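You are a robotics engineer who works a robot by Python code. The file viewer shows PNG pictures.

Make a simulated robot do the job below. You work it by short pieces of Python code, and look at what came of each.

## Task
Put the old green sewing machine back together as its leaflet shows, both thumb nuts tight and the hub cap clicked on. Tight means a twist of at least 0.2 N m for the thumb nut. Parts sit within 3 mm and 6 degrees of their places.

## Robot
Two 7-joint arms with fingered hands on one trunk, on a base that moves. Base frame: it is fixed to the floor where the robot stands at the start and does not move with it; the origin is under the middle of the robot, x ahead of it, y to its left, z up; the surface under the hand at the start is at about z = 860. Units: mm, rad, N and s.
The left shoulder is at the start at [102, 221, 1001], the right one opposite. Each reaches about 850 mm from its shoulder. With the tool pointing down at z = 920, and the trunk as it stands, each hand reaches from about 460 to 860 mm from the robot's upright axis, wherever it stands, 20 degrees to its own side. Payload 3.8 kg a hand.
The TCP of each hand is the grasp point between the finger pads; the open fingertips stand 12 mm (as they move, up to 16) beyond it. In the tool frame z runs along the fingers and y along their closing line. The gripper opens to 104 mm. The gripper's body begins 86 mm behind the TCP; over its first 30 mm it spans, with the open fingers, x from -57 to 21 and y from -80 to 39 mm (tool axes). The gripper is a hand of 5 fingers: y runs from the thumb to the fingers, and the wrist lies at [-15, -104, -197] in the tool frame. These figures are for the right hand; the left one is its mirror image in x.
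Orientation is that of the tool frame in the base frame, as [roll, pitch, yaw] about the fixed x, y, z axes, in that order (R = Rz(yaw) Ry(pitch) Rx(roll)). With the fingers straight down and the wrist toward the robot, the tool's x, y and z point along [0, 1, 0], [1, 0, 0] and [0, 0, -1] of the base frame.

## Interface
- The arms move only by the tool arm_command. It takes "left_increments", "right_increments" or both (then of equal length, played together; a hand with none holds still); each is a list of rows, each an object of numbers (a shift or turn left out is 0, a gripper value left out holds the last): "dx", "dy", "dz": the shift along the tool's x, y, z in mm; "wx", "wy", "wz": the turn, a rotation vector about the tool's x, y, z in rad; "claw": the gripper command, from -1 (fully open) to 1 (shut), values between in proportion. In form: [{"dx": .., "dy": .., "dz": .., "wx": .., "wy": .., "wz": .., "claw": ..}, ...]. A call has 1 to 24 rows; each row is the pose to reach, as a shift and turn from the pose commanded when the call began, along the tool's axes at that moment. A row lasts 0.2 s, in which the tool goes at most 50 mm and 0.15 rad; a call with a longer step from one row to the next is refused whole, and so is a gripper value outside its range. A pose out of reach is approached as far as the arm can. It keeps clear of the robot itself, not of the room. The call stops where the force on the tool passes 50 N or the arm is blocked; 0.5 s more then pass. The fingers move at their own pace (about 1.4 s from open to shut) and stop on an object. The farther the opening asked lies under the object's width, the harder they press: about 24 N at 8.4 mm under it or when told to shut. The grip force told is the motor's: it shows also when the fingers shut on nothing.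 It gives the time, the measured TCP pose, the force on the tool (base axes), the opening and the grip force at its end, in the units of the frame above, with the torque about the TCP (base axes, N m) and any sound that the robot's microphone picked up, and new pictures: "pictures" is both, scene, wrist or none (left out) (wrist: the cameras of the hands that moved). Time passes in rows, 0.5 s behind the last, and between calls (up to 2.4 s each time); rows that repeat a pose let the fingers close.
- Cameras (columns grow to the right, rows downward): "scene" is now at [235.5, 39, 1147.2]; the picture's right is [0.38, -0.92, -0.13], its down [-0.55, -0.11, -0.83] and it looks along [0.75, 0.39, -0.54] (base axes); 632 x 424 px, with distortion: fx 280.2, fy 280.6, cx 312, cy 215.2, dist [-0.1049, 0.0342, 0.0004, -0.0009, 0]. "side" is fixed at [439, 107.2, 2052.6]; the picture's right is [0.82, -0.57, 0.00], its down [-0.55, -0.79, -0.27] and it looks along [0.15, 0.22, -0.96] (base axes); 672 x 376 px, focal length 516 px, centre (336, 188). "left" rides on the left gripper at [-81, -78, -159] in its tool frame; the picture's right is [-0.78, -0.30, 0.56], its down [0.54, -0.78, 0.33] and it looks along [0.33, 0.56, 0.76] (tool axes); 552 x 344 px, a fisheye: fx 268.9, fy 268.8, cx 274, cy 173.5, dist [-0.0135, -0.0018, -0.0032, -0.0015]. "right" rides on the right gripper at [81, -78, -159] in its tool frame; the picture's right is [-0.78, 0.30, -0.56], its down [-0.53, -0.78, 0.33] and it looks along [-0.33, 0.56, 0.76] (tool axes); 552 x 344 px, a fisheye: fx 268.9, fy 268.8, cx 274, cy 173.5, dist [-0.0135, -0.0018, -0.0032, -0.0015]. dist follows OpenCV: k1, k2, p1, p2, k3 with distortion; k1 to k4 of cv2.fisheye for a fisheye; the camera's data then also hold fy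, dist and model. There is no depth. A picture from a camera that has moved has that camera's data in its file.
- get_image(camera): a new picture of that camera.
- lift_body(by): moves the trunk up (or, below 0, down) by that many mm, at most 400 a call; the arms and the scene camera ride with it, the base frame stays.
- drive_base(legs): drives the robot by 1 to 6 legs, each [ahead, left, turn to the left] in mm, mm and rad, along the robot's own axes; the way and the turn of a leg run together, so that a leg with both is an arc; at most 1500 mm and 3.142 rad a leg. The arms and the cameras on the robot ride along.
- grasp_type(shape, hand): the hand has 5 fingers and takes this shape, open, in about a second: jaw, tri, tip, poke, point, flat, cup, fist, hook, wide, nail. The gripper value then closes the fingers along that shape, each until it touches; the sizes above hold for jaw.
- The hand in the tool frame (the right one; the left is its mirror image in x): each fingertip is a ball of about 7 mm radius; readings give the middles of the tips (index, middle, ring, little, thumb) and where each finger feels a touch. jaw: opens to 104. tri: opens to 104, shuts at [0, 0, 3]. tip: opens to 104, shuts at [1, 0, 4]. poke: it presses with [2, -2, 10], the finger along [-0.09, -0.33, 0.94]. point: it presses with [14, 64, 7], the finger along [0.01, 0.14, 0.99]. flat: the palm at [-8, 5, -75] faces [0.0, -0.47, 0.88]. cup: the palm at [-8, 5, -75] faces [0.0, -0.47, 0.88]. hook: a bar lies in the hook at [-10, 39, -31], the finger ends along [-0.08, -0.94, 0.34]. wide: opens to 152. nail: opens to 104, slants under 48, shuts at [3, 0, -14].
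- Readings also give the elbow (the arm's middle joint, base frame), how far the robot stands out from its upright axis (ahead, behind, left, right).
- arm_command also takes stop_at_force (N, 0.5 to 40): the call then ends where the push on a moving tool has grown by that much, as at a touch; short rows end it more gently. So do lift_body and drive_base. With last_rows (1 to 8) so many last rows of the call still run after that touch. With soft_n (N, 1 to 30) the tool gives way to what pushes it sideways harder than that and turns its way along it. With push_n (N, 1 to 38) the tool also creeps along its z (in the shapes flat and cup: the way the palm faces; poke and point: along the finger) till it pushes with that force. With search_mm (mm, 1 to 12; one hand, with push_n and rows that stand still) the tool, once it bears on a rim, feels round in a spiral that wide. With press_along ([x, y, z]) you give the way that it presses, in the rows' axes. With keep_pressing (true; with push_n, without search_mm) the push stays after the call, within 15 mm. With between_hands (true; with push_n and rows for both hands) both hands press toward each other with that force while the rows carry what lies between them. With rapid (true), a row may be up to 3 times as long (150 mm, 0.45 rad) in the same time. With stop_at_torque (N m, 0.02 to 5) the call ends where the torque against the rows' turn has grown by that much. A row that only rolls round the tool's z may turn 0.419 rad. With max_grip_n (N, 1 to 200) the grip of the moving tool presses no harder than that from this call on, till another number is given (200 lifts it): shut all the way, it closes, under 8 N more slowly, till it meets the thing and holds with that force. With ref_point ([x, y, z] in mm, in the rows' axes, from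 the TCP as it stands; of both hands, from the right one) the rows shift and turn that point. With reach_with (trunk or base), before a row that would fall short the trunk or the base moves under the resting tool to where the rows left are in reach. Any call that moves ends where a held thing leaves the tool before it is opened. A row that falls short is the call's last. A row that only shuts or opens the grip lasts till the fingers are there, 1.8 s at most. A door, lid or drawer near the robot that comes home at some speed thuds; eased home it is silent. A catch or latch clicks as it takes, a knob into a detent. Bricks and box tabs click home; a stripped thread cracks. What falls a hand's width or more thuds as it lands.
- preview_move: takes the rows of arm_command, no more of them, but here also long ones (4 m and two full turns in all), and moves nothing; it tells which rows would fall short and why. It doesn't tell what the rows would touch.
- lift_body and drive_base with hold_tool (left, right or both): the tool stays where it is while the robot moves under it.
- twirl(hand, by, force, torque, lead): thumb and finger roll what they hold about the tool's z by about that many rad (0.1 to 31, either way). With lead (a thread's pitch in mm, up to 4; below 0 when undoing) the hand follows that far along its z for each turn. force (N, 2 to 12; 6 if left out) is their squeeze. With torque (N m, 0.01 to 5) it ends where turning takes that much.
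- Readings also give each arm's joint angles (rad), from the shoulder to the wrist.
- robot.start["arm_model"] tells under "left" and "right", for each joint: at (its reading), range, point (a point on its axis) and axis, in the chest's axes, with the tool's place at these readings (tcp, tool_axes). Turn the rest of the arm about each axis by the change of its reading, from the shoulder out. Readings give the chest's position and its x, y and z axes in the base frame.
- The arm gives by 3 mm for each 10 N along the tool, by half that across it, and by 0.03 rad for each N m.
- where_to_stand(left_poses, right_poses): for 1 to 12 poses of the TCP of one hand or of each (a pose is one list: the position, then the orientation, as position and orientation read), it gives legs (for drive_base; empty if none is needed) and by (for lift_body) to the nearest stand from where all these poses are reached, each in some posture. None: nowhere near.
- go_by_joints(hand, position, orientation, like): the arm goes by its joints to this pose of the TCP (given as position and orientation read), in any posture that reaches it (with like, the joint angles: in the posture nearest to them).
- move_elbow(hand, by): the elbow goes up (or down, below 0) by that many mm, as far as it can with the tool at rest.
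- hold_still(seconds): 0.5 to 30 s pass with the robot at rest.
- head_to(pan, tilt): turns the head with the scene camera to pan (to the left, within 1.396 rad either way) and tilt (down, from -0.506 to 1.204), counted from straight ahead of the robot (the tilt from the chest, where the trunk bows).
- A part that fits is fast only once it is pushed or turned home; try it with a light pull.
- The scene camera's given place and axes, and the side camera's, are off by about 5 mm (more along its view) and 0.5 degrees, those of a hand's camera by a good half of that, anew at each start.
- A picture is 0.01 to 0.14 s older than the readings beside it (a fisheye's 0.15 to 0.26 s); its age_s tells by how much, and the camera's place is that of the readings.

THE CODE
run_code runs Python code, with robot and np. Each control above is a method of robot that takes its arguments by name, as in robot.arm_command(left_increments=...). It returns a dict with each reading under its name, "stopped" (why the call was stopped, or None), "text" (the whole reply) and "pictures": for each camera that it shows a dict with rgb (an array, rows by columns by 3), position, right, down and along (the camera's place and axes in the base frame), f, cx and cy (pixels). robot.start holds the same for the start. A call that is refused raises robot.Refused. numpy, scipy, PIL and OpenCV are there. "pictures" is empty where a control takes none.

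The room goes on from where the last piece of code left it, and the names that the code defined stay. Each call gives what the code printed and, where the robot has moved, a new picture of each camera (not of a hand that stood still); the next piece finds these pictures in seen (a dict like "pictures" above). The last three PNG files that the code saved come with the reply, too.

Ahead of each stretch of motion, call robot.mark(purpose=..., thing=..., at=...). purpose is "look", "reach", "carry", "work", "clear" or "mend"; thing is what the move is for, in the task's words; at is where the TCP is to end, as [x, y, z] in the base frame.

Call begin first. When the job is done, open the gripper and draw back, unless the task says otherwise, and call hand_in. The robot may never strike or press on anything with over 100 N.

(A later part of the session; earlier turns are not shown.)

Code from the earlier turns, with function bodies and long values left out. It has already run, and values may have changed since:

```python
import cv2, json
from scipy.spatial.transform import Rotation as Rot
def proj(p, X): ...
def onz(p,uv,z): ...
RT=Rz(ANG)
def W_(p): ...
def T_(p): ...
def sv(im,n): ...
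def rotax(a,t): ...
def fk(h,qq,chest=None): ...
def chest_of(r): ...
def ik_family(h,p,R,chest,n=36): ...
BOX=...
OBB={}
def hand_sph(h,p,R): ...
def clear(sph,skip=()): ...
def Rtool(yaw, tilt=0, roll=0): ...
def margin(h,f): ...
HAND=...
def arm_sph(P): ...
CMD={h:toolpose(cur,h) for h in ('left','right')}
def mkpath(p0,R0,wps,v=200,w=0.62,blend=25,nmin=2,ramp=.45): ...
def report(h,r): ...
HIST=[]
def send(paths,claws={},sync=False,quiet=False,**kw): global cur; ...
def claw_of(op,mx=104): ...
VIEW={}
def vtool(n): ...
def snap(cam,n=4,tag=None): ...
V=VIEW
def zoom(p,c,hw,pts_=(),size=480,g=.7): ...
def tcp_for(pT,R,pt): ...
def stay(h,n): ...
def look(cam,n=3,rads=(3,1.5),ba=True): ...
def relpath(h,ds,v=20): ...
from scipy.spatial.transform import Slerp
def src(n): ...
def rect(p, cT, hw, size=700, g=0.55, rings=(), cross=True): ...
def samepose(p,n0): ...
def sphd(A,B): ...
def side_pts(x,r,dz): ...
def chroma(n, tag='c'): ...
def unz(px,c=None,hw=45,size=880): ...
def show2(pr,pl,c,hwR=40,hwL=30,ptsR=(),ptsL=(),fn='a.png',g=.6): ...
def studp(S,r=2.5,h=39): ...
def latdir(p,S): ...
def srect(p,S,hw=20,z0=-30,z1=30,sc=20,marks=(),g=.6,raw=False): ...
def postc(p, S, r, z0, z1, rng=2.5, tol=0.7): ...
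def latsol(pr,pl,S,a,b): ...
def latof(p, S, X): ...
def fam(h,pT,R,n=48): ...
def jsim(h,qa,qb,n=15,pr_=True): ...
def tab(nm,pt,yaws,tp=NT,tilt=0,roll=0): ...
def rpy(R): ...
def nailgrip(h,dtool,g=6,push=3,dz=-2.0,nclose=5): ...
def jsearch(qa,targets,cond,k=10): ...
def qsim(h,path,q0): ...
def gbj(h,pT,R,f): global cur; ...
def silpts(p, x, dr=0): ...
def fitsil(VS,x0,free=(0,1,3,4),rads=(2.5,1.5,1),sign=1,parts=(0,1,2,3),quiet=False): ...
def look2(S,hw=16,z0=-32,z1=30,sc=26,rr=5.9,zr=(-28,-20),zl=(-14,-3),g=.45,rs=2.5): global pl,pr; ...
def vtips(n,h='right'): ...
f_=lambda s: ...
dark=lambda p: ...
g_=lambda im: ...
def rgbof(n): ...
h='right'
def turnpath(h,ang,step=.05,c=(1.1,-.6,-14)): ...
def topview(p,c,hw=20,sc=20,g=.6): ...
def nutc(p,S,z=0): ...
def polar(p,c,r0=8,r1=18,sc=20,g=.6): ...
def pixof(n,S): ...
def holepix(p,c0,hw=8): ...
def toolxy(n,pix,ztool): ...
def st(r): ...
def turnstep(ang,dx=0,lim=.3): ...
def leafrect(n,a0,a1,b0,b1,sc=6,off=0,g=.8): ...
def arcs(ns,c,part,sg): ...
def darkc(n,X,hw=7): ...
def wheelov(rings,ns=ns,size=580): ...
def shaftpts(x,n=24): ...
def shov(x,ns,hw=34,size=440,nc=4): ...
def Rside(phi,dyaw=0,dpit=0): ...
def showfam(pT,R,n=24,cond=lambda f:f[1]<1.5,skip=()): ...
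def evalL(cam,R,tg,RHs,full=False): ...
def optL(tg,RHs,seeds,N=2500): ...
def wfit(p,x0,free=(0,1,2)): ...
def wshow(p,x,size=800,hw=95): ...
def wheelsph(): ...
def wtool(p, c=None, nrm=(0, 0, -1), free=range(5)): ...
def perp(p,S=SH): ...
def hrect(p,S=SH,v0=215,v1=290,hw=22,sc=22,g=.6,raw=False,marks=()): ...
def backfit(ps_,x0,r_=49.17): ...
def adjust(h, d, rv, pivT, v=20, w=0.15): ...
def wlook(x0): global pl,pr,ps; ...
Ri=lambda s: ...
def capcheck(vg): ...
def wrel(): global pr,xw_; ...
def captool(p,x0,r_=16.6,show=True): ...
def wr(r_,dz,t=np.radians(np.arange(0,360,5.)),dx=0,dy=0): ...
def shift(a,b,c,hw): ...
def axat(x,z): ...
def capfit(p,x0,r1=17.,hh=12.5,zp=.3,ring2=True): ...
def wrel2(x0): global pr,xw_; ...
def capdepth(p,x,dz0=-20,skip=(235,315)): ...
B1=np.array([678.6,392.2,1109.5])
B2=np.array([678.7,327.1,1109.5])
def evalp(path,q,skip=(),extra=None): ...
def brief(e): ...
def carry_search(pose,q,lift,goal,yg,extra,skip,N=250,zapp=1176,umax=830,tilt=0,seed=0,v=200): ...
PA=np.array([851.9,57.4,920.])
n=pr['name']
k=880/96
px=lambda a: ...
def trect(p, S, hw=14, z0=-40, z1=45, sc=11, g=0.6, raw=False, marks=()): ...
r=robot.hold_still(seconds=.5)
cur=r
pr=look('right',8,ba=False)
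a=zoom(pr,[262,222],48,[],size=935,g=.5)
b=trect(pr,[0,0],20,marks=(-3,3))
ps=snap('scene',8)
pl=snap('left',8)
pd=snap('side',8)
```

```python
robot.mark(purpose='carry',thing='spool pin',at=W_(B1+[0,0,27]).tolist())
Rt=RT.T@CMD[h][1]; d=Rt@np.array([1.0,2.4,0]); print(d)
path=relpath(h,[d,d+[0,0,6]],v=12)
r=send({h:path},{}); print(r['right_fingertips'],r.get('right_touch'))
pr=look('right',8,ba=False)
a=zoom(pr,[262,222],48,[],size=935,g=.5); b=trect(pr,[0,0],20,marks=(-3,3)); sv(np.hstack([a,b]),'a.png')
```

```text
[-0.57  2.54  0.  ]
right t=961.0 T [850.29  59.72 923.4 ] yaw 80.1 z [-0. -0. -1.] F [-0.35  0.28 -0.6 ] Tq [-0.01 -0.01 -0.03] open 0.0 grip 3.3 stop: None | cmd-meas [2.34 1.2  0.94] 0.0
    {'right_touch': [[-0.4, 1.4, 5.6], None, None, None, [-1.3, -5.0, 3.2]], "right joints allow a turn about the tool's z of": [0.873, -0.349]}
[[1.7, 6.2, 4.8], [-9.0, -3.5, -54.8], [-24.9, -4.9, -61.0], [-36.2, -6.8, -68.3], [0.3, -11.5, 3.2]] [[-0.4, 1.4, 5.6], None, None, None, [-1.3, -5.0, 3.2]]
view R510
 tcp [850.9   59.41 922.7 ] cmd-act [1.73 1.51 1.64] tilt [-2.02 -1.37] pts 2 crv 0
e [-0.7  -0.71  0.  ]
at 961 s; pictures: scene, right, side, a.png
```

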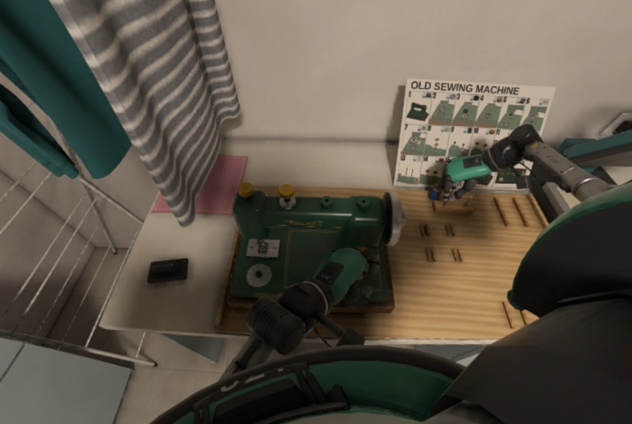

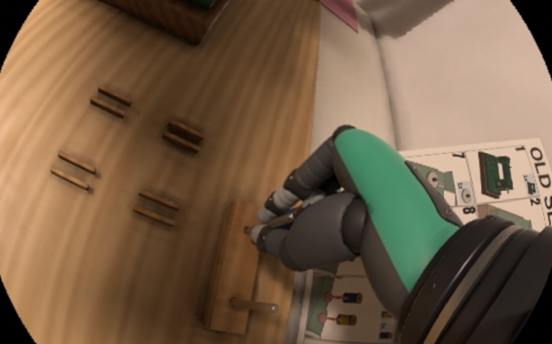

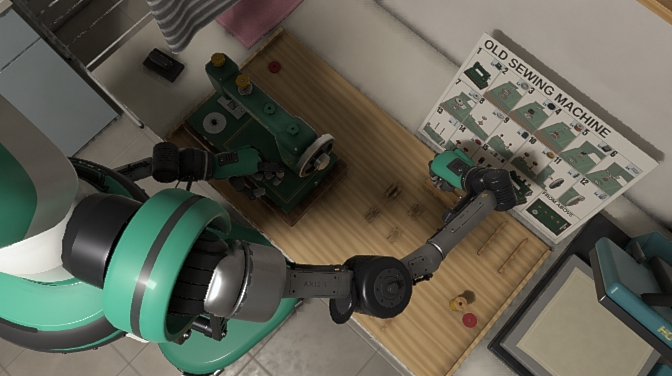

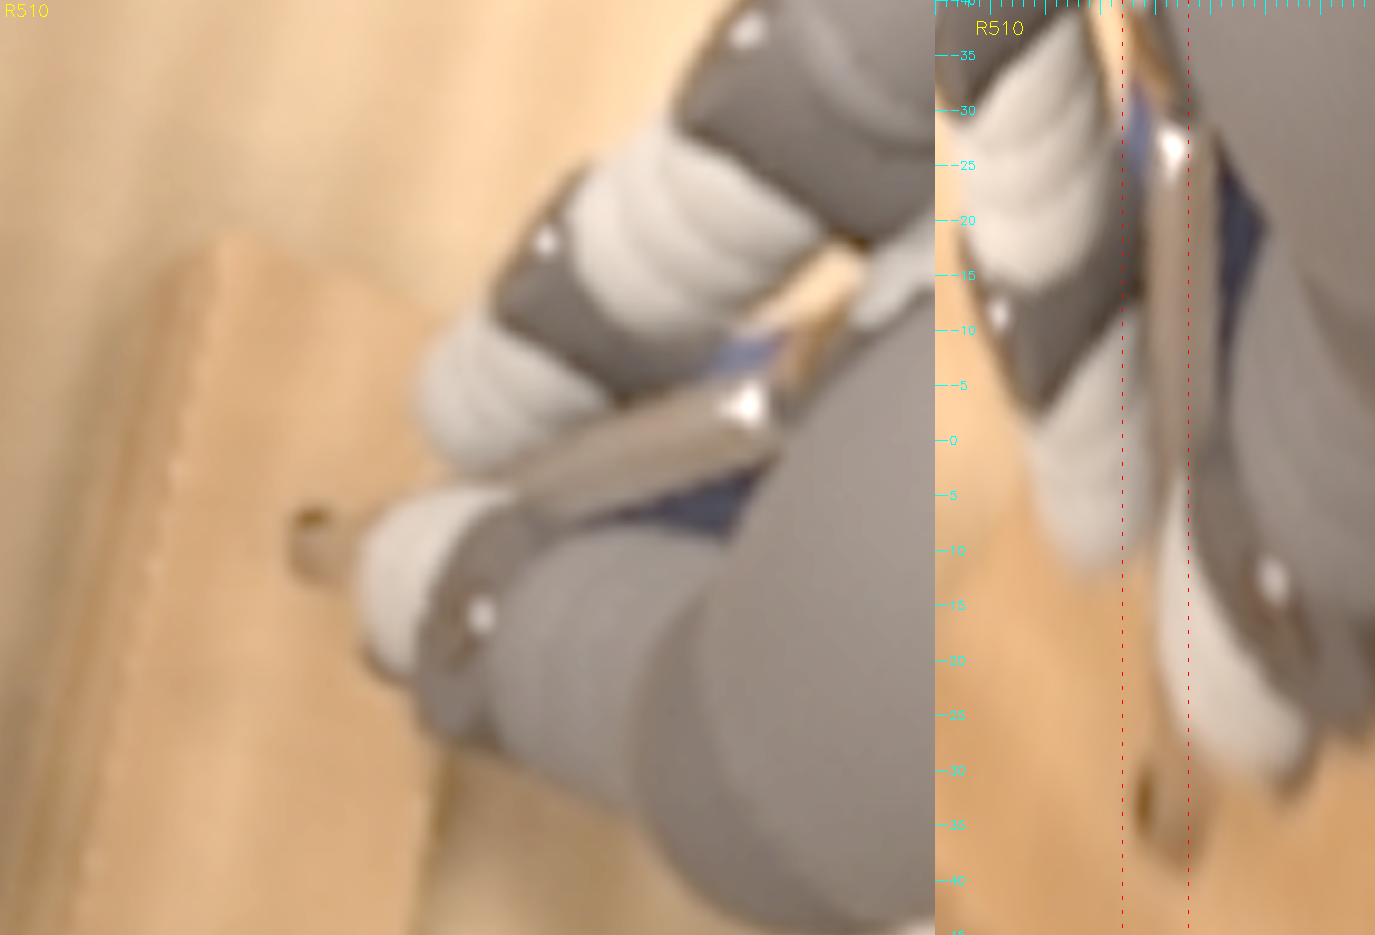

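```python
pT=T_(CMD[h][0]); PINX=[[-1,-2,44,3.5],[-1,-2,22,3.5],[-1,-2,-30,3.5]]
RB=Rtool(105); goal=tcp_for(B1+[0,0,12],RB,np.array([-1,-2.2,44]))
path=mkpath(*CMD[h],[(W_(pT+[0,0,22]),None)],v=30,ramp=.3)[:-1]
path+=mkpath(*path[-1],[(W_(pT+[0,0,48]),CMD[h][1]),(W_([818,215,1105]),Rtool(109)),(W_([742,335,1182]),Rtool(104)),(W_(goal+[8,-8,12]),RB),(W_(goal),RB)],v=150,w=.5,blend=25,ramp=.5)
e=evalp(path,cur['right_joint angles'],('pinA','block'),PINX); print(goal,brief(e))
assert e['ok'] and e['q2']<1.4 and e['hc'][0]>6
r=send({h:path},{}); print(r['right_fingertips'],r.get('right_touch'),r.get('heard'),r['right_joint angles'])
pr=look('right',8,ba=False); pl=snap('left',8); samepose(pl,'L429')
a=zoom(pr,[262,222],48,[],size=935,g=.5); b=trect(pr,[0,0],20,-35,65,9,marks=(-.7,5.3)); sv(a,'a.png'); sv(np.hstack([b,srect(pl,B1,25,-15,85,9,g=.5)[:900]]),'b.png')
```

```text
[ 677.06  394.07 1165.5 ] {'Q': [0.57, 1.01, -0.47, 2.13, -1.52, 1.42, 2.52], 'ok': True, 'mg': 0.39, 'ca': 157.7, 'stp': 0.1, 'hc': (6.5, 'table', 28), 'q2': 1.17, 'n': 24}
right t=966.3 T [ 674.63  392.74 1164.1 ] yaw 104.9 z [ 0. -0. -1.] F [ 0.42 -0.4   0.1 ] Tq [0.01 0.04 0.01] open 0.0 grip 6.3 stop: None | cmd-meas [2.44 1.33 1.4 ] 0.29
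    {"right joints allow a turn about the tool's z of": [0.349, -4.712], 'heard': 'thud'}
[[2.3, 3.6, 4.6], [-9.7, -4.1, -57.0], [-25.2, -6.5, -63.5], [-36.2, -7.2, -68.4], [-1.3, -6.0, 3.0]] None thud [0.545, 1.007, -0.456, 2.138, -1.529, 1.426, 2.525]
view R511
 tcp [ 675.    393.35 1164.42] cmd-act [2.07 0.71 1.08] tilt [ 3.5  -4.13] pts 4 crv 0
view L512
e [-0.7  -0.71  0.  ]
at 966 s; pictures: scene, right, side, a.png, b.png
```

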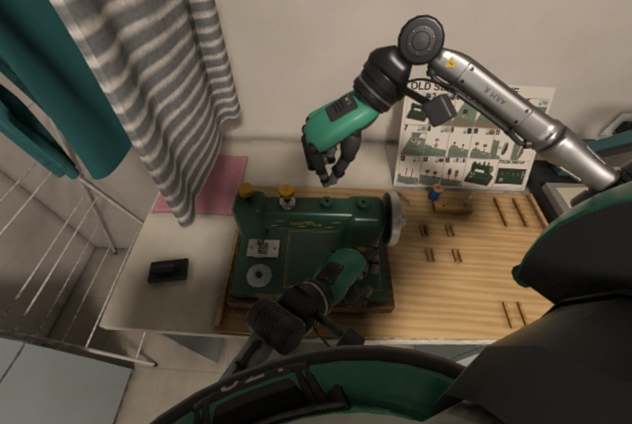

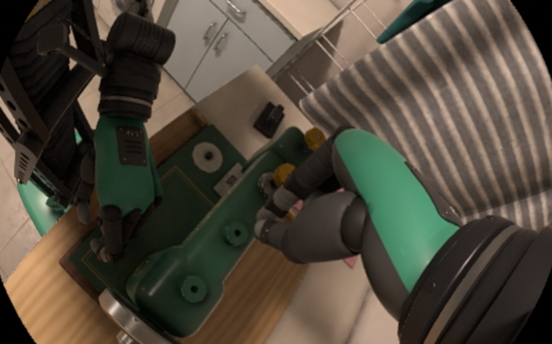

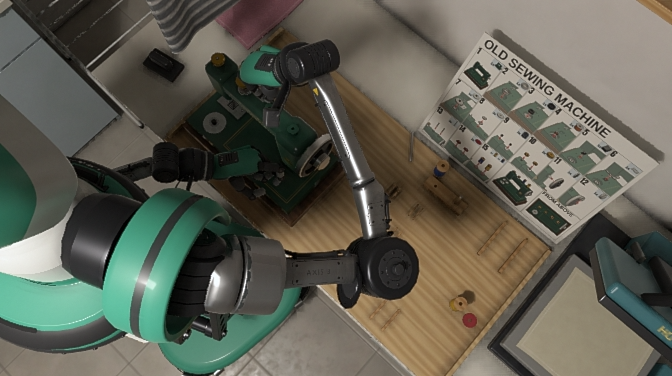

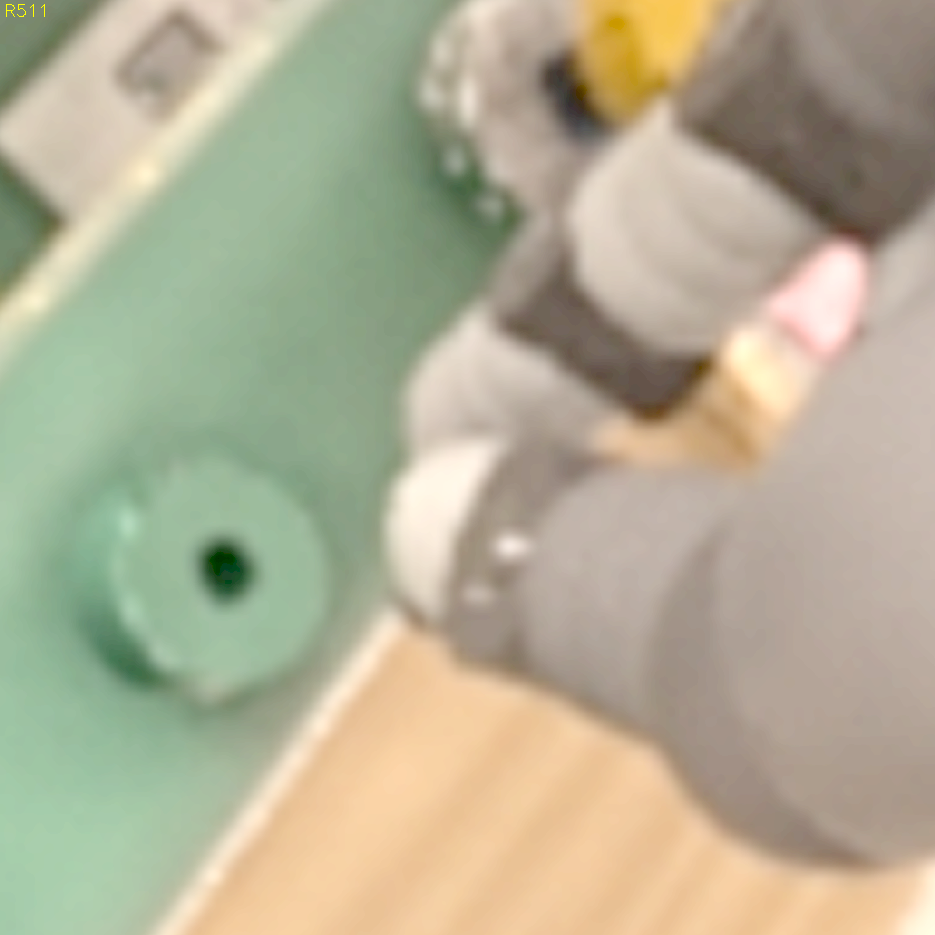

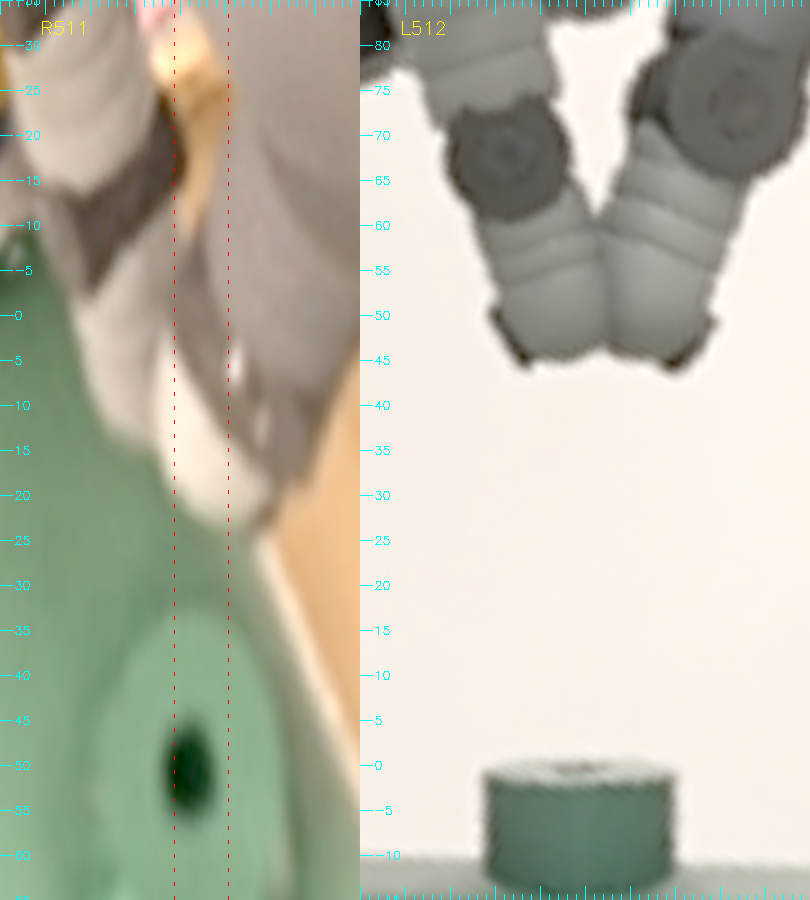

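```python
ps=snap('scene',10); pd=snap('side',10)
print(T_(onz(pd,np.array([[412.,147.]]),876)) if True else '')
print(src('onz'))
C=[880,165,876]
sv(np.hstack([rect(pd,C,80,850,.8),rect(ps,C,80,850,.8)]),'a.png')
sv(np.hstack([rect(V['D470'],C,80,500,.8),rect(V['R503'],C,80,500,.8),rect(pl,C,80,500,.8)]),'b.png')
```

```text
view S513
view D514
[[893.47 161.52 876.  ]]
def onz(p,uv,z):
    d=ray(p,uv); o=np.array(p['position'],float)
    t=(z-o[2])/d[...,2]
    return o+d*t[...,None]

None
at 966 s; pictures: a.png, b.png
```

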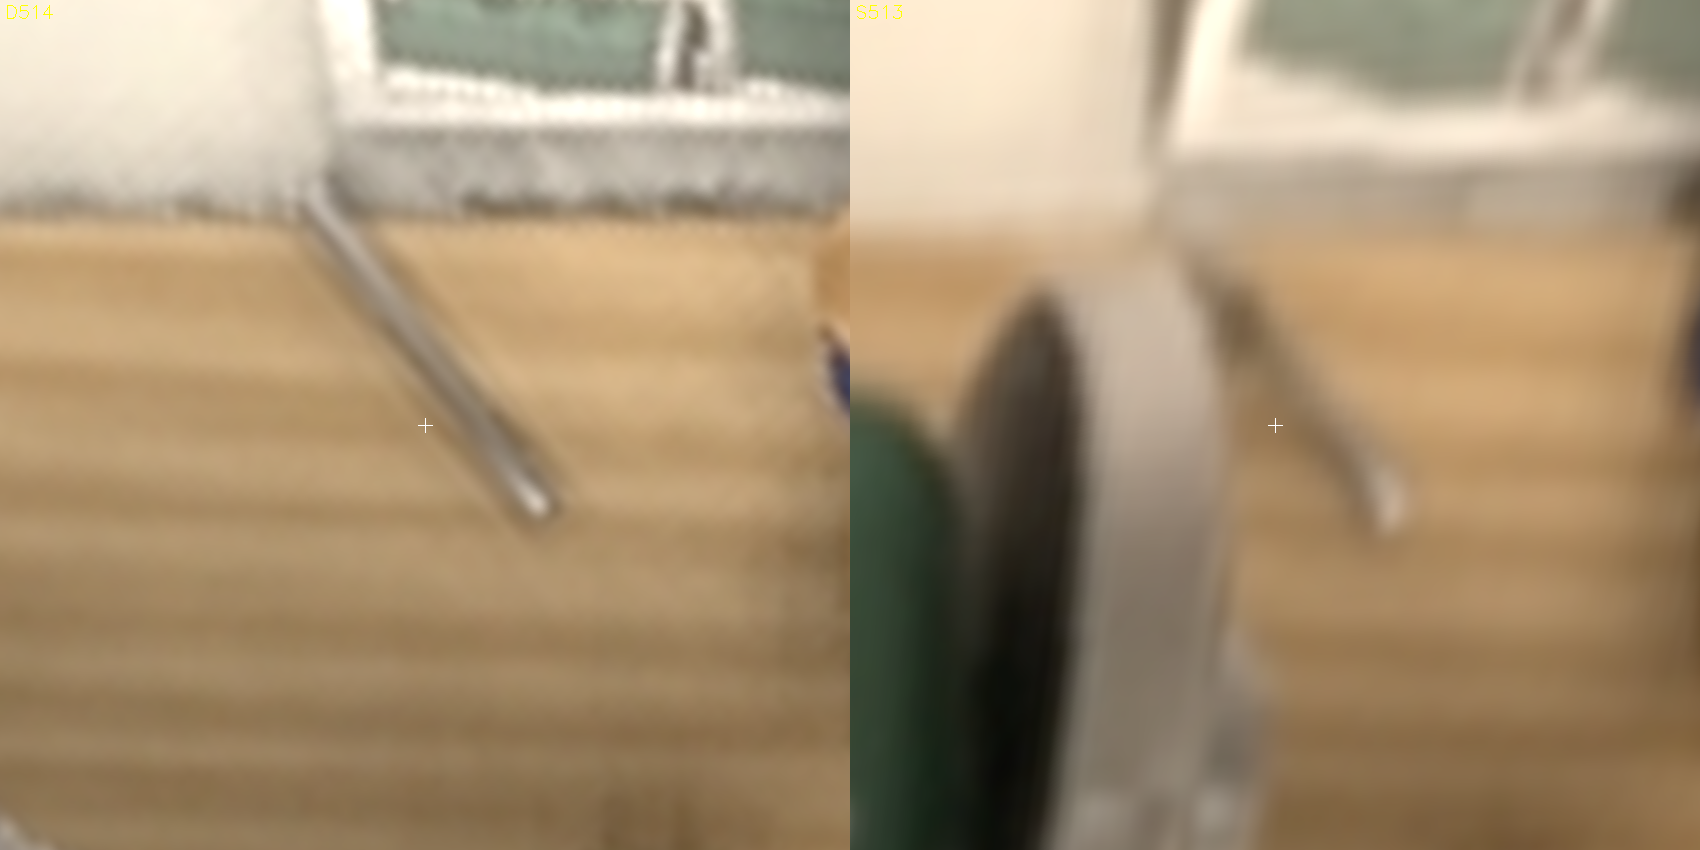

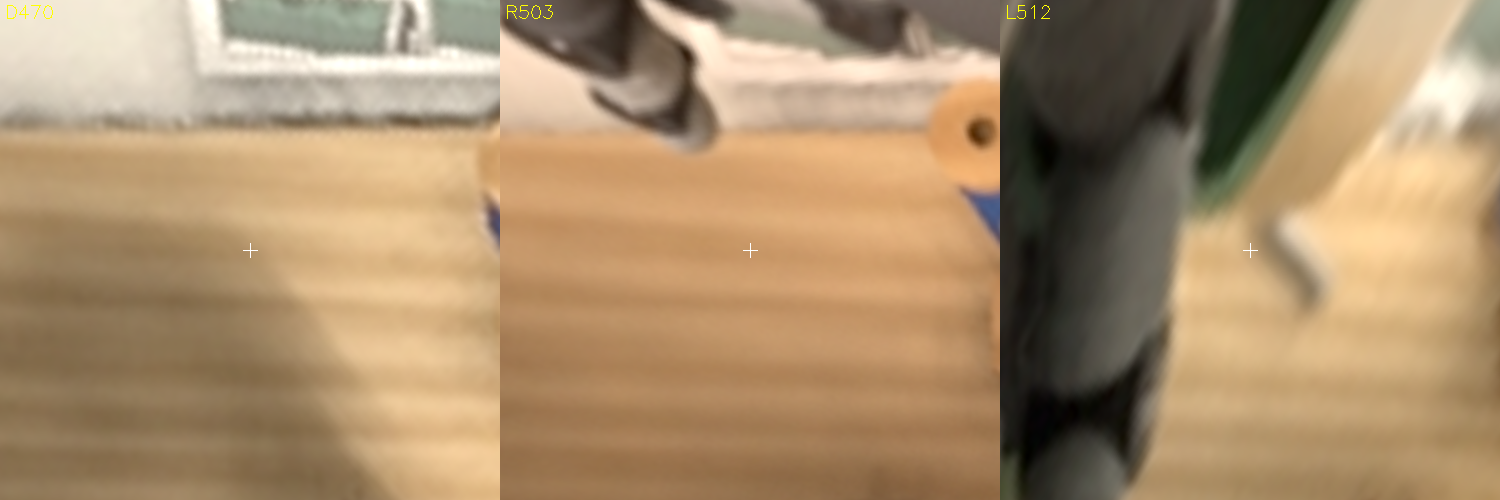

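```python
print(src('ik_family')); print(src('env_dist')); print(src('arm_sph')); print(HAND.round(0).tolist()); print(OBB.keys() if isinstance(OBB,dict) else OBB)
ch=chest_of(cur); print(T_(ch[0]))
PF=np.array([893.5,164.5,873.])
tab('pin',PF,[-70,-54,-40,-25,100,110,126])
```

```text
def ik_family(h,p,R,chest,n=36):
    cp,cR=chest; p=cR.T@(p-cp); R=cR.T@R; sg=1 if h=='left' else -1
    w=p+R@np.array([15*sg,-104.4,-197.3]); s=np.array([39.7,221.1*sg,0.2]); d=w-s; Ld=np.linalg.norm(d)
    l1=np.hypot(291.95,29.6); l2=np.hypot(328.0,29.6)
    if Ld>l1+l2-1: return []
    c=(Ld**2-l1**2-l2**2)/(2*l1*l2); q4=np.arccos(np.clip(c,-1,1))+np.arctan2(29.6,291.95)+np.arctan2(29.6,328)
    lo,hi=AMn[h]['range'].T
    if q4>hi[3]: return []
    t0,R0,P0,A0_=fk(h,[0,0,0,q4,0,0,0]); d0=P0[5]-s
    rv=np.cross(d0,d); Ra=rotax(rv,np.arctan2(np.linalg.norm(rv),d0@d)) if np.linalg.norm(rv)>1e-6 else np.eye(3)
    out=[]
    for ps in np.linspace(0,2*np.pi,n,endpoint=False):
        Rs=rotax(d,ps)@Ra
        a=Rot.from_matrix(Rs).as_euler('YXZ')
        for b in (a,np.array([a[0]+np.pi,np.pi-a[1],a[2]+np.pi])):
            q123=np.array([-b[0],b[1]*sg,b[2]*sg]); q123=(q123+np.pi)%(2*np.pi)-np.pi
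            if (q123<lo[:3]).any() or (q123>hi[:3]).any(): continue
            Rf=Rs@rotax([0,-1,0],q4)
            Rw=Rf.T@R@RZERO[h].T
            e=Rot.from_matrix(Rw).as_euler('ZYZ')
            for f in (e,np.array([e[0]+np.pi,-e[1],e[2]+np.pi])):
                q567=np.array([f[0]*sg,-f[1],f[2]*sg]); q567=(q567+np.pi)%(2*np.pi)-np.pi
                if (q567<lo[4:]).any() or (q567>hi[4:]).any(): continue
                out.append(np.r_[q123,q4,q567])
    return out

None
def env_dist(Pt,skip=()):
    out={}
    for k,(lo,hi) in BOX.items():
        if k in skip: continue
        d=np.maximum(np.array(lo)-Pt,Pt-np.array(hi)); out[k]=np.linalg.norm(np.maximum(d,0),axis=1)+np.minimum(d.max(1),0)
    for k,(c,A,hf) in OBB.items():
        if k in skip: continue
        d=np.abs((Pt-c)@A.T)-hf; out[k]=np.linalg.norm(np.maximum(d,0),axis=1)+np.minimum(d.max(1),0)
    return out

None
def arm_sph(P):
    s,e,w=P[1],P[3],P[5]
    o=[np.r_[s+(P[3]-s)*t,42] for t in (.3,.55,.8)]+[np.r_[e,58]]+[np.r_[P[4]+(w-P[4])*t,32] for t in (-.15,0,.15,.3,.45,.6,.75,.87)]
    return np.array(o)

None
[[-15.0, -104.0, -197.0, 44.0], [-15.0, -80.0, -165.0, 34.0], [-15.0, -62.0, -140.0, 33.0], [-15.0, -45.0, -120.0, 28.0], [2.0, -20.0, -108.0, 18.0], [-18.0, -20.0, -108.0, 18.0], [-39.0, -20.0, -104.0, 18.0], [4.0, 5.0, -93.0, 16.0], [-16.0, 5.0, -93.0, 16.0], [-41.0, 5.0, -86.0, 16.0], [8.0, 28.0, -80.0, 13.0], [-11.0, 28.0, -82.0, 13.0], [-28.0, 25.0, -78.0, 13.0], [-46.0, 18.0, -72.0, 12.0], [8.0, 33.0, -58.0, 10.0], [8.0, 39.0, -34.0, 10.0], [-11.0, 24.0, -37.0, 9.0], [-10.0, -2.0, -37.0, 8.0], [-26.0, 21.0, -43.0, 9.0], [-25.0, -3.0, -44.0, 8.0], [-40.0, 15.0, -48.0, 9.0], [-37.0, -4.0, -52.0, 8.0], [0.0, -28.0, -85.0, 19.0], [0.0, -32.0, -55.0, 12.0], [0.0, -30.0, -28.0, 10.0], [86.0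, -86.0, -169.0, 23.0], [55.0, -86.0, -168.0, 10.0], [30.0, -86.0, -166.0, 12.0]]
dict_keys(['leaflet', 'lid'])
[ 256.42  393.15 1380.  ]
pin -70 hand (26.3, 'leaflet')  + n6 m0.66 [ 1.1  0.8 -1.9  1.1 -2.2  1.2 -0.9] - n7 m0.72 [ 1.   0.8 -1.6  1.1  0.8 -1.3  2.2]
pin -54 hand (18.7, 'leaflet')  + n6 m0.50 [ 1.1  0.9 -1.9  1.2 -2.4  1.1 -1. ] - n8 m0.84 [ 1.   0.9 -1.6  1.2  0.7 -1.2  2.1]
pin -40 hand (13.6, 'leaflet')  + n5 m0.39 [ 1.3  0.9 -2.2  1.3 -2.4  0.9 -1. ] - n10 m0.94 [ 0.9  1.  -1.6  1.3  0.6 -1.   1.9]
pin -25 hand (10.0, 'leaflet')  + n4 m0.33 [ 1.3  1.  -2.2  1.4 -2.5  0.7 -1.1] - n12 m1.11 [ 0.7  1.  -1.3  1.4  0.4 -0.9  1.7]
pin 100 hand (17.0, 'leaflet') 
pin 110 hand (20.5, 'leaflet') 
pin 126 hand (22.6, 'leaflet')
at 966 s; pictures: none, as the robot has not moved
```

```python
def Rlev(al,up=1,pit=0):
    z=np.array([np.cos(np.radians(al)),np.sin(np.radians(al)),0]); x=np.array([0,0,1.*up]); return RT@np.c_[x,np.cross(z,x),z]@rotax([0,1,0],np.radians(pit))
def leftsph():
    q=np.array(cur['left_joint angles']); t,R,P,A=fk('left',q,ch); return np.vstack([hand_sph('left',t,R),arm_sph(P)])
LS=leftsph(); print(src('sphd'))
def famlist(p,R,mmin=.15):
    F=ik_family('right',p,R,ch,36); o={}
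    for f in F:
        P=fk('right',f,ch)[2]; el=ch[1].T@(P[3]-ch[0])
        if f[1]>1.5 or (-el[1]<170 and el[0]<220) or clear(arm_sph(P))[0]<25: continue
        o.setdefault('+' if f[5]>0 else '-',[]).append((margin('right',f),f))
    s=''
    for k in o:
        good=[a for a in o[k] if a[0]>mmin]; m,f=max(o[k],key=lambda a:a[0]); s+=' %s n%d m%.2f %s'%(k,len(good),m,f.round(1))
    return s,o
for nm,Bx in (('B1',B1),('B2',B2)):
  for up in (1,-1):
    for al in (-40,-20,0,20,40,60,90,120):
        R=Rlev(al,up); pT=tcp_for(Bx+[0,0,26],R,np.array([1,0,-10.])); hs=hand_sph(h,W_(pT),R)
        dl=(np.linalg.norm(hs[:,None,:3]-LS[None,:,:3],axis=2)-hs[:,None,3]-LS[None,:,3]).min()
        print(nm,up,al,clear(hs),'left %.0f'%dl,famlist(W_(pT),R)[0])
```

```text
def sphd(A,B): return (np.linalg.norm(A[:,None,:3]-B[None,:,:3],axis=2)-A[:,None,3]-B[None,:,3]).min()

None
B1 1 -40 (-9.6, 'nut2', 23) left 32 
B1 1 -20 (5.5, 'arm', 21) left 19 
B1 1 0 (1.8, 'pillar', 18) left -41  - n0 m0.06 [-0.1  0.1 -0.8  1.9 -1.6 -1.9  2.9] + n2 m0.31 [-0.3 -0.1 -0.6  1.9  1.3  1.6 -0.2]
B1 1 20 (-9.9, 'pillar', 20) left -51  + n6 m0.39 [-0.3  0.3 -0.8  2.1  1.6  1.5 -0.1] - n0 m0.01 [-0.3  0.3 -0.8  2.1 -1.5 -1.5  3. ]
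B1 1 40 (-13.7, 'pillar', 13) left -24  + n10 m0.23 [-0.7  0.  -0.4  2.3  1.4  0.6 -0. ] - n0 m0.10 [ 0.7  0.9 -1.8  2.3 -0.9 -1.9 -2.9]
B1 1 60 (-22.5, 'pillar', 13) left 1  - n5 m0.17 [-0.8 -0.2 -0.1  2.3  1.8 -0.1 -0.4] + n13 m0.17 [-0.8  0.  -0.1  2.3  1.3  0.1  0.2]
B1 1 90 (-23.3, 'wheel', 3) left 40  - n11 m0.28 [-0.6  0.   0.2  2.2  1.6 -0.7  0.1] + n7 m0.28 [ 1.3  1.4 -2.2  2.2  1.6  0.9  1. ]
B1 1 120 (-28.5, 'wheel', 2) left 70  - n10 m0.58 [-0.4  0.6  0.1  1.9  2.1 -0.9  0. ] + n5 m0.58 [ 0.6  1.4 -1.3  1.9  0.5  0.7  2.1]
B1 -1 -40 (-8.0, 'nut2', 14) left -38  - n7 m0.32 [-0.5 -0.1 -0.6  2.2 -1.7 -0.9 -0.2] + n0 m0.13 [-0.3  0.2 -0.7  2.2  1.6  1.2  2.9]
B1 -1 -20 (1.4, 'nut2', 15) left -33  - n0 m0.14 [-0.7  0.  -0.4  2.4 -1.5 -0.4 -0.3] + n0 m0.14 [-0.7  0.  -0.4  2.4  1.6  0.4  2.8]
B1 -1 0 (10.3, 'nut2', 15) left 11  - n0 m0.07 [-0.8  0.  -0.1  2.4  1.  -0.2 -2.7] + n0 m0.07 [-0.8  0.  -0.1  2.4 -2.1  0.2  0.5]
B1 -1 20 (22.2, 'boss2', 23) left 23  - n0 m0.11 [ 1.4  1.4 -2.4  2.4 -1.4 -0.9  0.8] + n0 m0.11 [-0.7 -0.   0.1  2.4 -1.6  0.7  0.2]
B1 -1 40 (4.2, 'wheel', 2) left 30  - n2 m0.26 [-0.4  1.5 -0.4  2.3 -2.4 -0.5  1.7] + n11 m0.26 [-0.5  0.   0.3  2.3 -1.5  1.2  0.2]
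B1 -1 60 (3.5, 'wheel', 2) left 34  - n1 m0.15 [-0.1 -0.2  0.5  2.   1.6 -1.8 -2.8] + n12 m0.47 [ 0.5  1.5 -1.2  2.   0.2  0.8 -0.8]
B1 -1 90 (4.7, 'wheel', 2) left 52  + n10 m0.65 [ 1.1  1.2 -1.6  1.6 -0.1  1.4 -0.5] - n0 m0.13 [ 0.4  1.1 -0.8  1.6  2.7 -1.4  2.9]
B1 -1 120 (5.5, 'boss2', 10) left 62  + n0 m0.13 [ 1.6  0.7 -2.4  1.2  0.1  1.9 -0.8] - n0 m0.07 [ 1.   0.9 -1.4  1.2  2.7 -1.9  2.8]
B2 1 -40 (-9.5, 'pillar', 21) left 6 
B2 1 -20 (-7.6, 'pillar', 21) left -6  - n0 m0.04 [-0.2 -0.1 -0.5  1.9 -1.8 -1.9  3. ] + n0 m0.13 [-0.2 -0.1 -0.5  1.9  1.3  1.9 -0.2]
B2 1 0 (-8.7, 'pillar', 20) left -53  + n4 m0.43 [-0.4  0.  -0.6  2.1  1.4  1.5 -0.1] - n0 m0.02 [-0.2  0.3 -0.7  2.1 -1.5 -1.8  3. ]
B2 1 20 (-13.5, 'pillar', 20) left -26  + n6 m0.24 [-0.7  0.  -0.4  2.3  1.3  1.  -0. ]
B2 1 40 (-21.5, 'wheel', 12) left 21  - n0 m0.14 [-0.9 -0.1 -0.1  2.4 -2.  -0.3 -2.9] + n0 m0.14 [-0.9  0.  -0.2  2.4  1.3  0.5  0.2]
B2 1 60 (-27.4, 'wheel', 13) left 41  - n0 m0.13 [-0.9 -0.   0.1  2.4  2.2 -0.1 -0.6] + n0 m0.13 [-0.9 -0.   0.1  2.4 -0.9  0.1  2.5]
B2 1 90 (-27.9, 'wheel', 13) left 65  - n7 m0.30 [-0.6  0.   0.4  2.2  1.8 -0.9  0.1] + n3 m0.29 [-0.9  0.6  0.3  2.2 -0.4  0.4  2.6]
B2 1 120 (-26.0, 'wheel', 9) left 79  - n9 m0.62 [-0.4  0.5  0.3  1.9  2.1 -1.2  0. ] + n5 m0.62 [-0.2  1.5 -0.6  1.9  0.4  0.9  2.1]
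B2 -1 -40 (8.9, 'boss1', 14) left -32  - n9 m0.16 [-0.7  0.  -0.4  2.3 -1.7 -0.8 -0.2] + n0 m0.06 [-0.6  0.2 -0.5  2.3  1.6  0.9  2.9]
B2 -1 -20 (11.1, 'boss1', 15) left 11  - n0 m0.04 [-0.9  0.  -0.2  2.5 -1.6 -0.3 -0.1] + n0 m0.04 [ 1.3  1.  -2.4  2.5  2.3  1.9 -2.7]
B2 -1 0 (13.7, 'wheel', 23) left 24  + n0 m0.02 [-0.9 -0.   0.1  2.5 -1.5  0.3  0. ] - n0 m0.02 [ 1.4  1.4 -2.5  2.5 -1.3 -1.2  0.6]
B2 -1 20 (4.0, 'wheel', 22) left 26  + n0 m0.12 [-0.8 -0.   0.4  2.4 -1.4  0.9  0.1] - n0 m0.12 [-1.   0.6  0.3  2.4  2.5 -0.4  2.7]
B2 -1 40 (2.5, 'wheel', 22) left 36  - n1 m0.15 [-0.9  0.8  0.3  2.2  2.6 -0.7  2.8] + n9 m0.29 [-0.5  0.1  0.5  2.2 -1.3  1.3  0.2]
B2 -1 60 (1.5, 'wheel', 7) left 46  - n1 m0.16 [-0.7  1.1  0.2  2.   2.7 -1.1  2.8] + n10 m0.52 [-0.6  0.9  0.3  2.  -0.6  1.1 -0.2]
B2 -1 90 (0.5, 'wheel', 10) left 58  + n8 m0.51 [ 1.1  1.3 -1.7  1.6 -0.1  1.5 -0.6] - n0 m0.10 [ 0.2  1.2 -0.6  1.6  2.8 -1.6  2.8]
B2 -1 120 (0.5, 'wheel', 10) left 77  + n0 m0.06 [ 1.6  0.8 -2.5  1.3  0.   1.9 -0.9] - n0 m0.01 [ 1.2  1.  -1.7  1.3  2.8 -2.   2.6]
at 966 s; pictures: none, as the robot has not moved
```

```python
del BOX['pinA']
PG=np.array([884.7,158,873.]); YP=-53.6
qa=np.array(cur['right_joint angles'])
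for cond,nm in ((lambda f:f[5]>0 and f[1]<1.45,'+'),(lambda f:f[5]<0 and f[1]<1.45,'-')):
    res=jsearch(qa,[([884,158,z],Rtool(YP)) for z in (940,1000)],cond); print(nm)
    for a in res[:6]: print('  ',a)
```

```text
+
   (72, [884, 158, 1000], np.float64(-53.6), array([ 0.91,  1.15, -1.26,  1.62, -2.48,  1.48, -1.22]), np.float64(1000.0), (10.2, 'pillar'), (83.2, 'wheel'), 109)
   (72, [884, 158, 1000], np.float64(-53.6), array([ 0.64,  1.08, -0.91,  1.62, -2.6 ,  1.54, -1.32]), np.float64(1000.0), (15.1, 'pillar'), (79.9, 'wheel'), 115)
   (76, [884, 158, 940], np.float64(-53.6), array([ 0.83,  1.06, -1.29,  1.49, -2.55,  1.37, -1.17]), np.float64(940.0), (5.2, 'pillar'), (45.6, 'wheel'), 108)
   (77, [884, 158, 1000], np.float64(-53.6), array([ 1.23,  1.16, -1.67,  1.62, -2.37,  1.4 , -1.13]), np.float64(1000.0), (2.8, 'pillar'), (86.2, 'wheel'), 105)
   (81, [884, 158, 940], np.float64(-53.6), array([ 1.09,  1.07, -1.64,  1.49, -2.43,  1.3 , -1.08]), np.float64(940.0), (-0.4, 'pillar'), (45.7, 'wheel'), 102)
   (88, [884, 158, 1000], np.float64(-53.6), array([ 1.54,  1.12, -2.07,  1.62, -2.26,  1.31, -1.05]), np.float64(1000.0), (-0.2, 'pillar'), (86.6, 'wheel'), 98)
-
   (218, [884, 158, 940], np.float64(-53.6), array([ 1.53,  0.98, -2.27,  1.49,  0.92, -1.14,  2.22]), np.float64(940.0), (26.1, 'wheel'), (38.9, 'wheel'), 130)
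   (223, [884, 158, 940], np.float64(-53.6), array([ 1.34,  1.04, -1.98,  1.49,  0.82, -1.22,  2.14]), np.float64(940.0), (34.4, 'wheel'), (43.3, 'wheel'), 130)
   (228, [884, 158, 1000], np.float64(-53.6), array([ 1.54,  1.12, -2.07,  1.62,  0.88, -1.31,  2.1 ]), np.float64(1000.0), (57.2, 'nut2'), (86.6, 'wheel'), 130)
   (231, [884, 158, 940], np.float64(-53.6), array([ 1.09,  1.07, -1.64,  1.49,  0.71, -1.3 ,  2.06]), np.float64(940.0), (38.0, 'wheel'), (45.8, 'wheel'), 130)
   (239, [884, 158, 1000], np.float64(-53.6), array([ 1.23,  1.16, -1.67,  1.62,  0.77, -1.4 ,  2.01]), np.float64(1000.0), (57.2, 'nut2'), (86.2, 'wheel'), 130)
   (242, [884, 158, 940], np.float64(-53.6), array([ 0.83,  1.06, -1.29,  1.49,  0.6 , -1.37,  1.97]), np.float64(940.0), (39.6, 'wheel'), (45.6, 'wheel'), 130)
at 966 s; pictures: none, as the robot has not moved
```

```python
rng=np.random.default_rng(3); out=[]
for i in range(300):
    m1=np.array([rng.uniform(740,860),rng.uniform(300,400),rng.uniform(1160,1210)]); y1=rng.uniform(30,100)
    m2=np.array([rng.uniform(800,890),rng.uniform(160,330),rng.uniform(1040,1170)]); y2=rng.uniform(-50,min(y1,40))
    wp=[(m1,Rtool(y1)),(m2,Rtool(y2)),(np.array([884,158,950.]),Rtool(YP))]
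    path=mkpath(*CMD[h],[(W_(a),b) for a,b in wp],v=200,w=.62,blend=25)
    Q,ok,mg,ca,stp=qsim(h,path,qa)
    if not ok: continue
    e=evalp(path,qa); out.append((stp*2+max(0,.25-mg)*6+max(0,30-e['hc'][0])/15+len(path)/25+max(0,Q[:,1].max()-1.35)*4,wp,brief(e)))
out.sort(key=lambda a:a[0]); print(len(out))
for c,wp,e in out[:8]: print(round(c,2),[(a.round().tolist(),round(float(np.degrees(np.arctan2(*(RT.T@b)[[1,0],1]))))) for a,b in wp],e)
```

```text
0
at 966 s; pictures: none, as the robot has not moved
```

```python
cond=lambda f:f[5]>0 and f[1]<1.45
res=jsearch(qa,[([884,158,z],Rtool(YP)) for z in (1050,1100)],cond)
for a in sorted(res,key=lambda a:-a[5][0])[:4]: print('  ',a)
for m1,y1 in (([760,370,1180],100),([790,340,1170],90),([800,300,1150],85),([810,250,1120],80)):
    path=mkpath(*CMD[h],[(W_(m1),Rtool(y1))],v=200,w=.62); e=evalp(path,qa); print(m1,y1,brief(e))
    res=jsearch(e['Q'][-1],[([884,158,z],Rtool(YP)) for z in (950,)],cond)
    for a in sorted(res,key=lambda a:-a[5][0])[:3]: print('  ',a)
```

```text
(437, [884, 158, 1050], np.float64(-53.6), array([ 0.35,  0.1 ,  0.32,  1.7 ,  2.59,  1.66, -2.31]), np.float64(1050.0), (57.2, 'nut2'), (6.7, 'wheel'), 130)
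   (439, [884, 158, 1100], np.float64(-53.6), array([ 0.43,  0.1 ,  0.32,  1.76,  2.56,  1.76, -2.4 ]), np.float64(1100.0), (57.2, 'nut2'), (13.2, 'wheel'), 130)
   (448, [884, 158, 1050], np.float64(-53.6), array([ 0.4 , -0.03,  0.42,  1.7 ,  2.46,  1.59, -2.42]), np.float64(1050.0), (57.2, 'nut2'), (0.1, 'wheel'), 130)
   (449, [884, 158, 1100], np.float64(-53.6), array([ 0.48, -0.03,  0.42,  1.76,  2.43,  1.69, -2.5 ]), np.float64(1100.0), (57.2, 'nut2'), (11.7, 'wheel'), 130)
[760, 370, 1180] 100 {'Q': [0.68, 0.95, -0.46, 1.85, -1.51, 1.51, 2.41], 'ok': True, 'mg': 0.41, 'ca': 177.1, 'stp': 0.1, 'hc': (58.2, 'nut2', 15), 'q2': 1.0, 'n': 5}
   (79, [884, 158, 950], np.float64(-53.6), array([ 1.37,  1.06, -1.99,  1.51, -2.31,  1.24, -1.  ]), np.float64(950.0), (43.1, 'wheel'), (55.5, 'wheel'), 155)
   (382, [884, 158, 950], np.float64(-53.6), array([ 0.25,  0.1 ,  0.3 ,  1.51,  2.62,  1.43, -2.15]), np.float64(950.0), (43.1, 'wheel'), (-5.9, 'wheel'), 190)
   (394, [884, 158, 950], np.float64(-53.6), array([ 0.3 , -0.02,  0.42,  1.51,  2.5 ,  1.37, -2.24]), np.float64(950.0), (43.1, 'wheel'), (-22.7, 'wheel'), 190)
[790, 340, 1170] 90 {'Q': [0.61, 1.02, -0.4, 1.82, -1.54, 1.43, 2.46], 'ok': True, 'mg': 0.4, 'ca': 177.7, 'stp': 0.09, 'hc': (57.7, 'nut2', 15), 'q2': 1.03, 'n': 6}
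   (73, [884, 158, 950], np.float64(-53.6), array([ 1.37,  1.06, -1.99,  1.51, -2.31,  1.24, -1.  ]), np.float64(950.0), (43.1, 'wheel'), (55.5, 'wheel'), 170)
   (369, [884, 158, 950], np.float64(-53.6), array([ 0.25,  0.1 ,  0.3 ,  1.51,  2.62,  1.43, -2.15]), np.float64(950.0), (43.1, 'wheel'), (-5.9, 'wheel'), 190)
   (381, [884, 158, 950], np.float64(-53.6), array([ 0.3 , -0.02,  0.42,  1.51,  2.5 ,  1.37, -2.24]), np.float64(950.0), (43.1, 'wheel'), (-22.7, 'wheel'), 190)
[800, 300, 1150] 85 {'Q': [0.46, 1.13, -0.32, 1.81, -1.49, 1.33, 2.42], 'ok': True, 'mg': 0.4, 'ca': 178.1, 'stp': 0.07, 'hc': (57.2, 'nut2', 15), 'q2': 1.13, 'n': 7}
   (364, [884, 158, 950], np.float64(-53.6), array([ 0.25,  0.1 ,  0.3 ,  1.51,  2.62,  1.43, -2.15]), np.float64(950.0), (43.1, 'wheel'), (-5.9, 'wheel'), 190)
   (375, [884, 158, 950], np.float64(-53.6), array([ 0.3 , -0.02,  0.42,  1.51,  2.5 ,  1.37, -2.24]), np.float64(950.0), (43.1, 'wheel'), (-22.7, 'wheel'), 190)
   (392, [884, 158, 950], np.float64(-53.6), array([ 0.36, -0.13,  0.54,  1.51,  2.39,  1.29, -2.33]), np.float64(950.0), (43.1, 'wheel'), (-31.6, 'wheel'), 190)
[810, 250, 1120] 80 {'Q': [0.24, 1.26, -0.22, 1.78, -1.41, 1.2, 2.33], 'ok': True, 'mg': 0.39, 'ca': 178.4, 'stp': 0.07, 'hc': (49.1, 'wheel', 24), 'q2': 1.26, 'n': 8}
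   (360, [884, 158, 950], np.float64(-53.6), array([ 0.25,  0.1 ,  0.3 ,  1.51,  2.62,  1.43, -2.15]), np.float64(950.0), (43.1, 'wheel'), (-5.9, 'wheel'), 190)
   (371, [884, 158, 950], np.float64(-53.6), array([ 0.3 , -0.02,  0.42,  1.51,  2.5 ,  1.37, -2.24]), np.float64(950.0), (43.1, 'wheel'), (-22.7, 'wheel'), 190)
   (386, [884, 158, 950], np.float64(-53.6), array([ 0.36, -0.13,  0.54,  1.51,  2.39,  1.29, -2.33]), np.float64(950.0), (43.1, 'wheel'), (-31.6, 'wheel'), 190)
at 966 s; pictures: none, as the robot has not moved
```

```python
lead=mkpath(*CMD[h],[(W_([785,350,1175]),Rtool(92))],v=200,w=.62); e=evalp(lead,qa); ql=e['Q'][-1]
res=jsearch(ql,[([884,158,950],Rtool(YP))],lambda f:f[5]>0 and f[1]<1.45 and f[4]<0)
for a in res: print('  ',a)
FP=res[0][3]
PINL=[[-25,0,-10,3.5],[0,0,-10,3.5],[25,0,-10,3.5],[48,0,-10,3.5]]
pk=(W_([884.7,158,866]),Rtool(YP))
for a in res[:3]:
  f=a[3]; qk=qsim(h,mkpath(W_([884,158,950]),Rtool(YP),[pk]),f)[0][-1]; print(qk.round(2),clear(arm_sph(fk(h,qk,ch)[2])))
  for al in (90,100):
    RI=Rlev(al,-1); g=tcp_for(B1+[0,0,58],RI,np.array([1,0,-10.]))
    S_=Slerp([0,1],Rot.from_matrix([pk[1],RI])); 
    path=mkpath(*pk,[(W_([880,160,960]),pk[1]),(W_([850,250,1150]),S_(.35).as_matrix()),(W_([770,380,1190]),S_(.85).as_matrix()),(W_(g+[25,0,15]),RI),(W_(g),RI)],v=200,w=.62)
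    print('    ',al,np.degrees(Rot.from_matrix(pk[1].T@RI).magnitude()).round(),brief(evalp(path[2:],qk,('table',),PINL)))
```

```text
(59, [884, 158, 950], np.float64(-53.6), array([ 0.84,  1.08, -1.29,  1.51, -2.54,  1.39, -1.18]), np.float64(950.0), (43.0, 'wheel'), (50.9, 'wheel'), 185)
   (60, [884, 158, 950], np.float64(-53.6), array([ 0.62,  1.02, -0.97,  1.51, -2.65,  1.45, -1.28]), np.float64(950.0), (43.0, 'wheel'), (48.2, 'wheel'), 189)
   (64, [884, 158, 950], np.float64(-53.6), array([ 1.11,  1.09, -1.64,  1.51, -2.42,  1.32, -1.09]), np.float64(950.0), (43.0, 'wheel'), (53.3, 'wheel'), 178)
   (74, [884, 158, 950], np.float64(-53.6), array([ 1.37,  1.06, -1.99,  1.51, -2.31,  1.24, -1.  ]), np.float64(950.0), (43.1, 'wheel'), (55.5, 'wheel'), 169)
   (92, [884, 158, 950], np.float64(-53.6), array([ 1.57,  0.99, -2.29,  1.51, -2.21,  1.15, -0.93]), np.float64(950.0), (42.6, 'wheel'), (55.0, 'wheel'), 155)
[ 0.77  0.91 -1.34  1.25 -2.61  1.22 -1.13] (34.6, 'wheel', 10)
     90 143.0 {'Q': [1.26, 1.26, -1.77, 1.72, -0.06, 1.34, -0.49], 'ok': True, 'mg': 0.01, 'ca': 43.0, 'stp': 0.25, 'hc': (7.0, 'boss1', 31), 'q2': 1.26, 'n': 24}
     100 136.0 {'Q': [1.75, 1.01, -2.42, 1.58, 0.15, 1.53, -0.69], 'ok': True, 'mg': 0.01, 'ca': 43.1, 'stp': 0.27, 'hc': (7.0, 'boss1', 31), 'q2': 1.09, 'n': 23}
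[ 0.58  0.87 -1.03  1.25 -2.75  1.27 -1.24] (32.1, 'wheel', 10)
     90 143.0 {'Q': [1.24, 1.26, -1.75, 1.72, -0.07, 1.34, -0.48], 'ok': True, 'mg': 0.01, 'ca': 40.5, 'stp': 0.28, 'hc': (7.0, 'boss1', 31), 'q2': 1.26, 'n': 24}
     100 136.0 {'Q': [1.75, 1.01, -2.42, 1.58, 0.15, 1.53, -0.69], 'ok': True, 'mg': 0.01, 'ca': 40.5, 'stp': 0.3, 'hc': (7.0, 'boss1', 31), 'q2': 1.03, 'n': 23}
[ 0.99  0.92 -1.68  1.25 -2.47  1.15 -1.03] (36.4, 'wheel', 10)
     90 143.0 {'Q': [1.26, 1.26, -1.77, 1.72, -0.06, 1.34, -0.49], 'ok': True, 'mg': 0.01, 'ca': 45.4, 'stp': 0.2, 'hc': (7.0, 'boss1', 31), 'q2': 1.26, 'n': 24}
     100 136.0 {'Q': [1.75, 1.01, -2.42, 1.58, 0.15, 1.53, -0.69], 'ok': True, 'mg': 0.01, 'ca': 45.4, 'stp': 0.21, 'hc': (7.0, 'boss1', 31), 'q2': 1.1, 'n': 23}
at 966 s; pictures: none, as the robot has not moved
```

```python
robot.mark(purpose='mend',thing='fallen spool pin',at=W_([884.7,158,866]).tolist())
r=send({h:lead},{h:claw_of(30)})
FP=np.array([1.11,1.09,-1.64,1.51,-2.42,1.32,-1.09])
r=gbj(h,np.array([884,158,945.]),Rtool(YP),FP)
r=robot.grasp_type(shape='nail',hand='right'); cur=r; HIST.append(r); report(h,r)
pr=look('right',6,ba=False)
sv(rect(pr,[893.5,164.5,876],50,900,.8),'a.png')
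```

```text
right t=967.9 T [ 782.88  349.68 1174.2 ] yaw 91.8 z [ 0.   -0.01 -1.  ] F [ 0.27 -0.16 -0.2 ] Tq [-0.02  0.02  0.02] open 31.0 grip 0.1 stop: None | cmd-meas [2.12 0.32 0.8 ] 0.52
    {"right joints allow a turn about the tool's z of": [0.873, -5.585]}
right t=972.0 T [883.51 157.6  944.9 ] yaw -53.5 z [-0.  0. -1.] F [-0.2   0.46 -0.5 ] Tq [ 0.01 -0.03 -0.03] open 31.0 grip 0.0 stop: None | cmd-meas [0.49 0.4  0.1 ] 0.13
[1.059, 1.08, -1.585, 1.499, -2.443, 1.323, -1.101]
right t=972.9 T [883.57 157.89 944.9 ] yaw -53.8 z [-0.  0. -1.] F [ 0.4   0.42 -0.3 ] Tq [0.01 0.01 0.01] open 92.3 grip 0.0 stop: None | cmd-meas [0.43 0.11 0.1 ] 0.27
view R515
 tcp [883.94 158.81 944.67] cmd-act [ 0.06 -0.81  0.33] tilt [-0.77  1.3 ] pts 7 crv 0
at 975 s; pictures: scene, right, side, a.png
```

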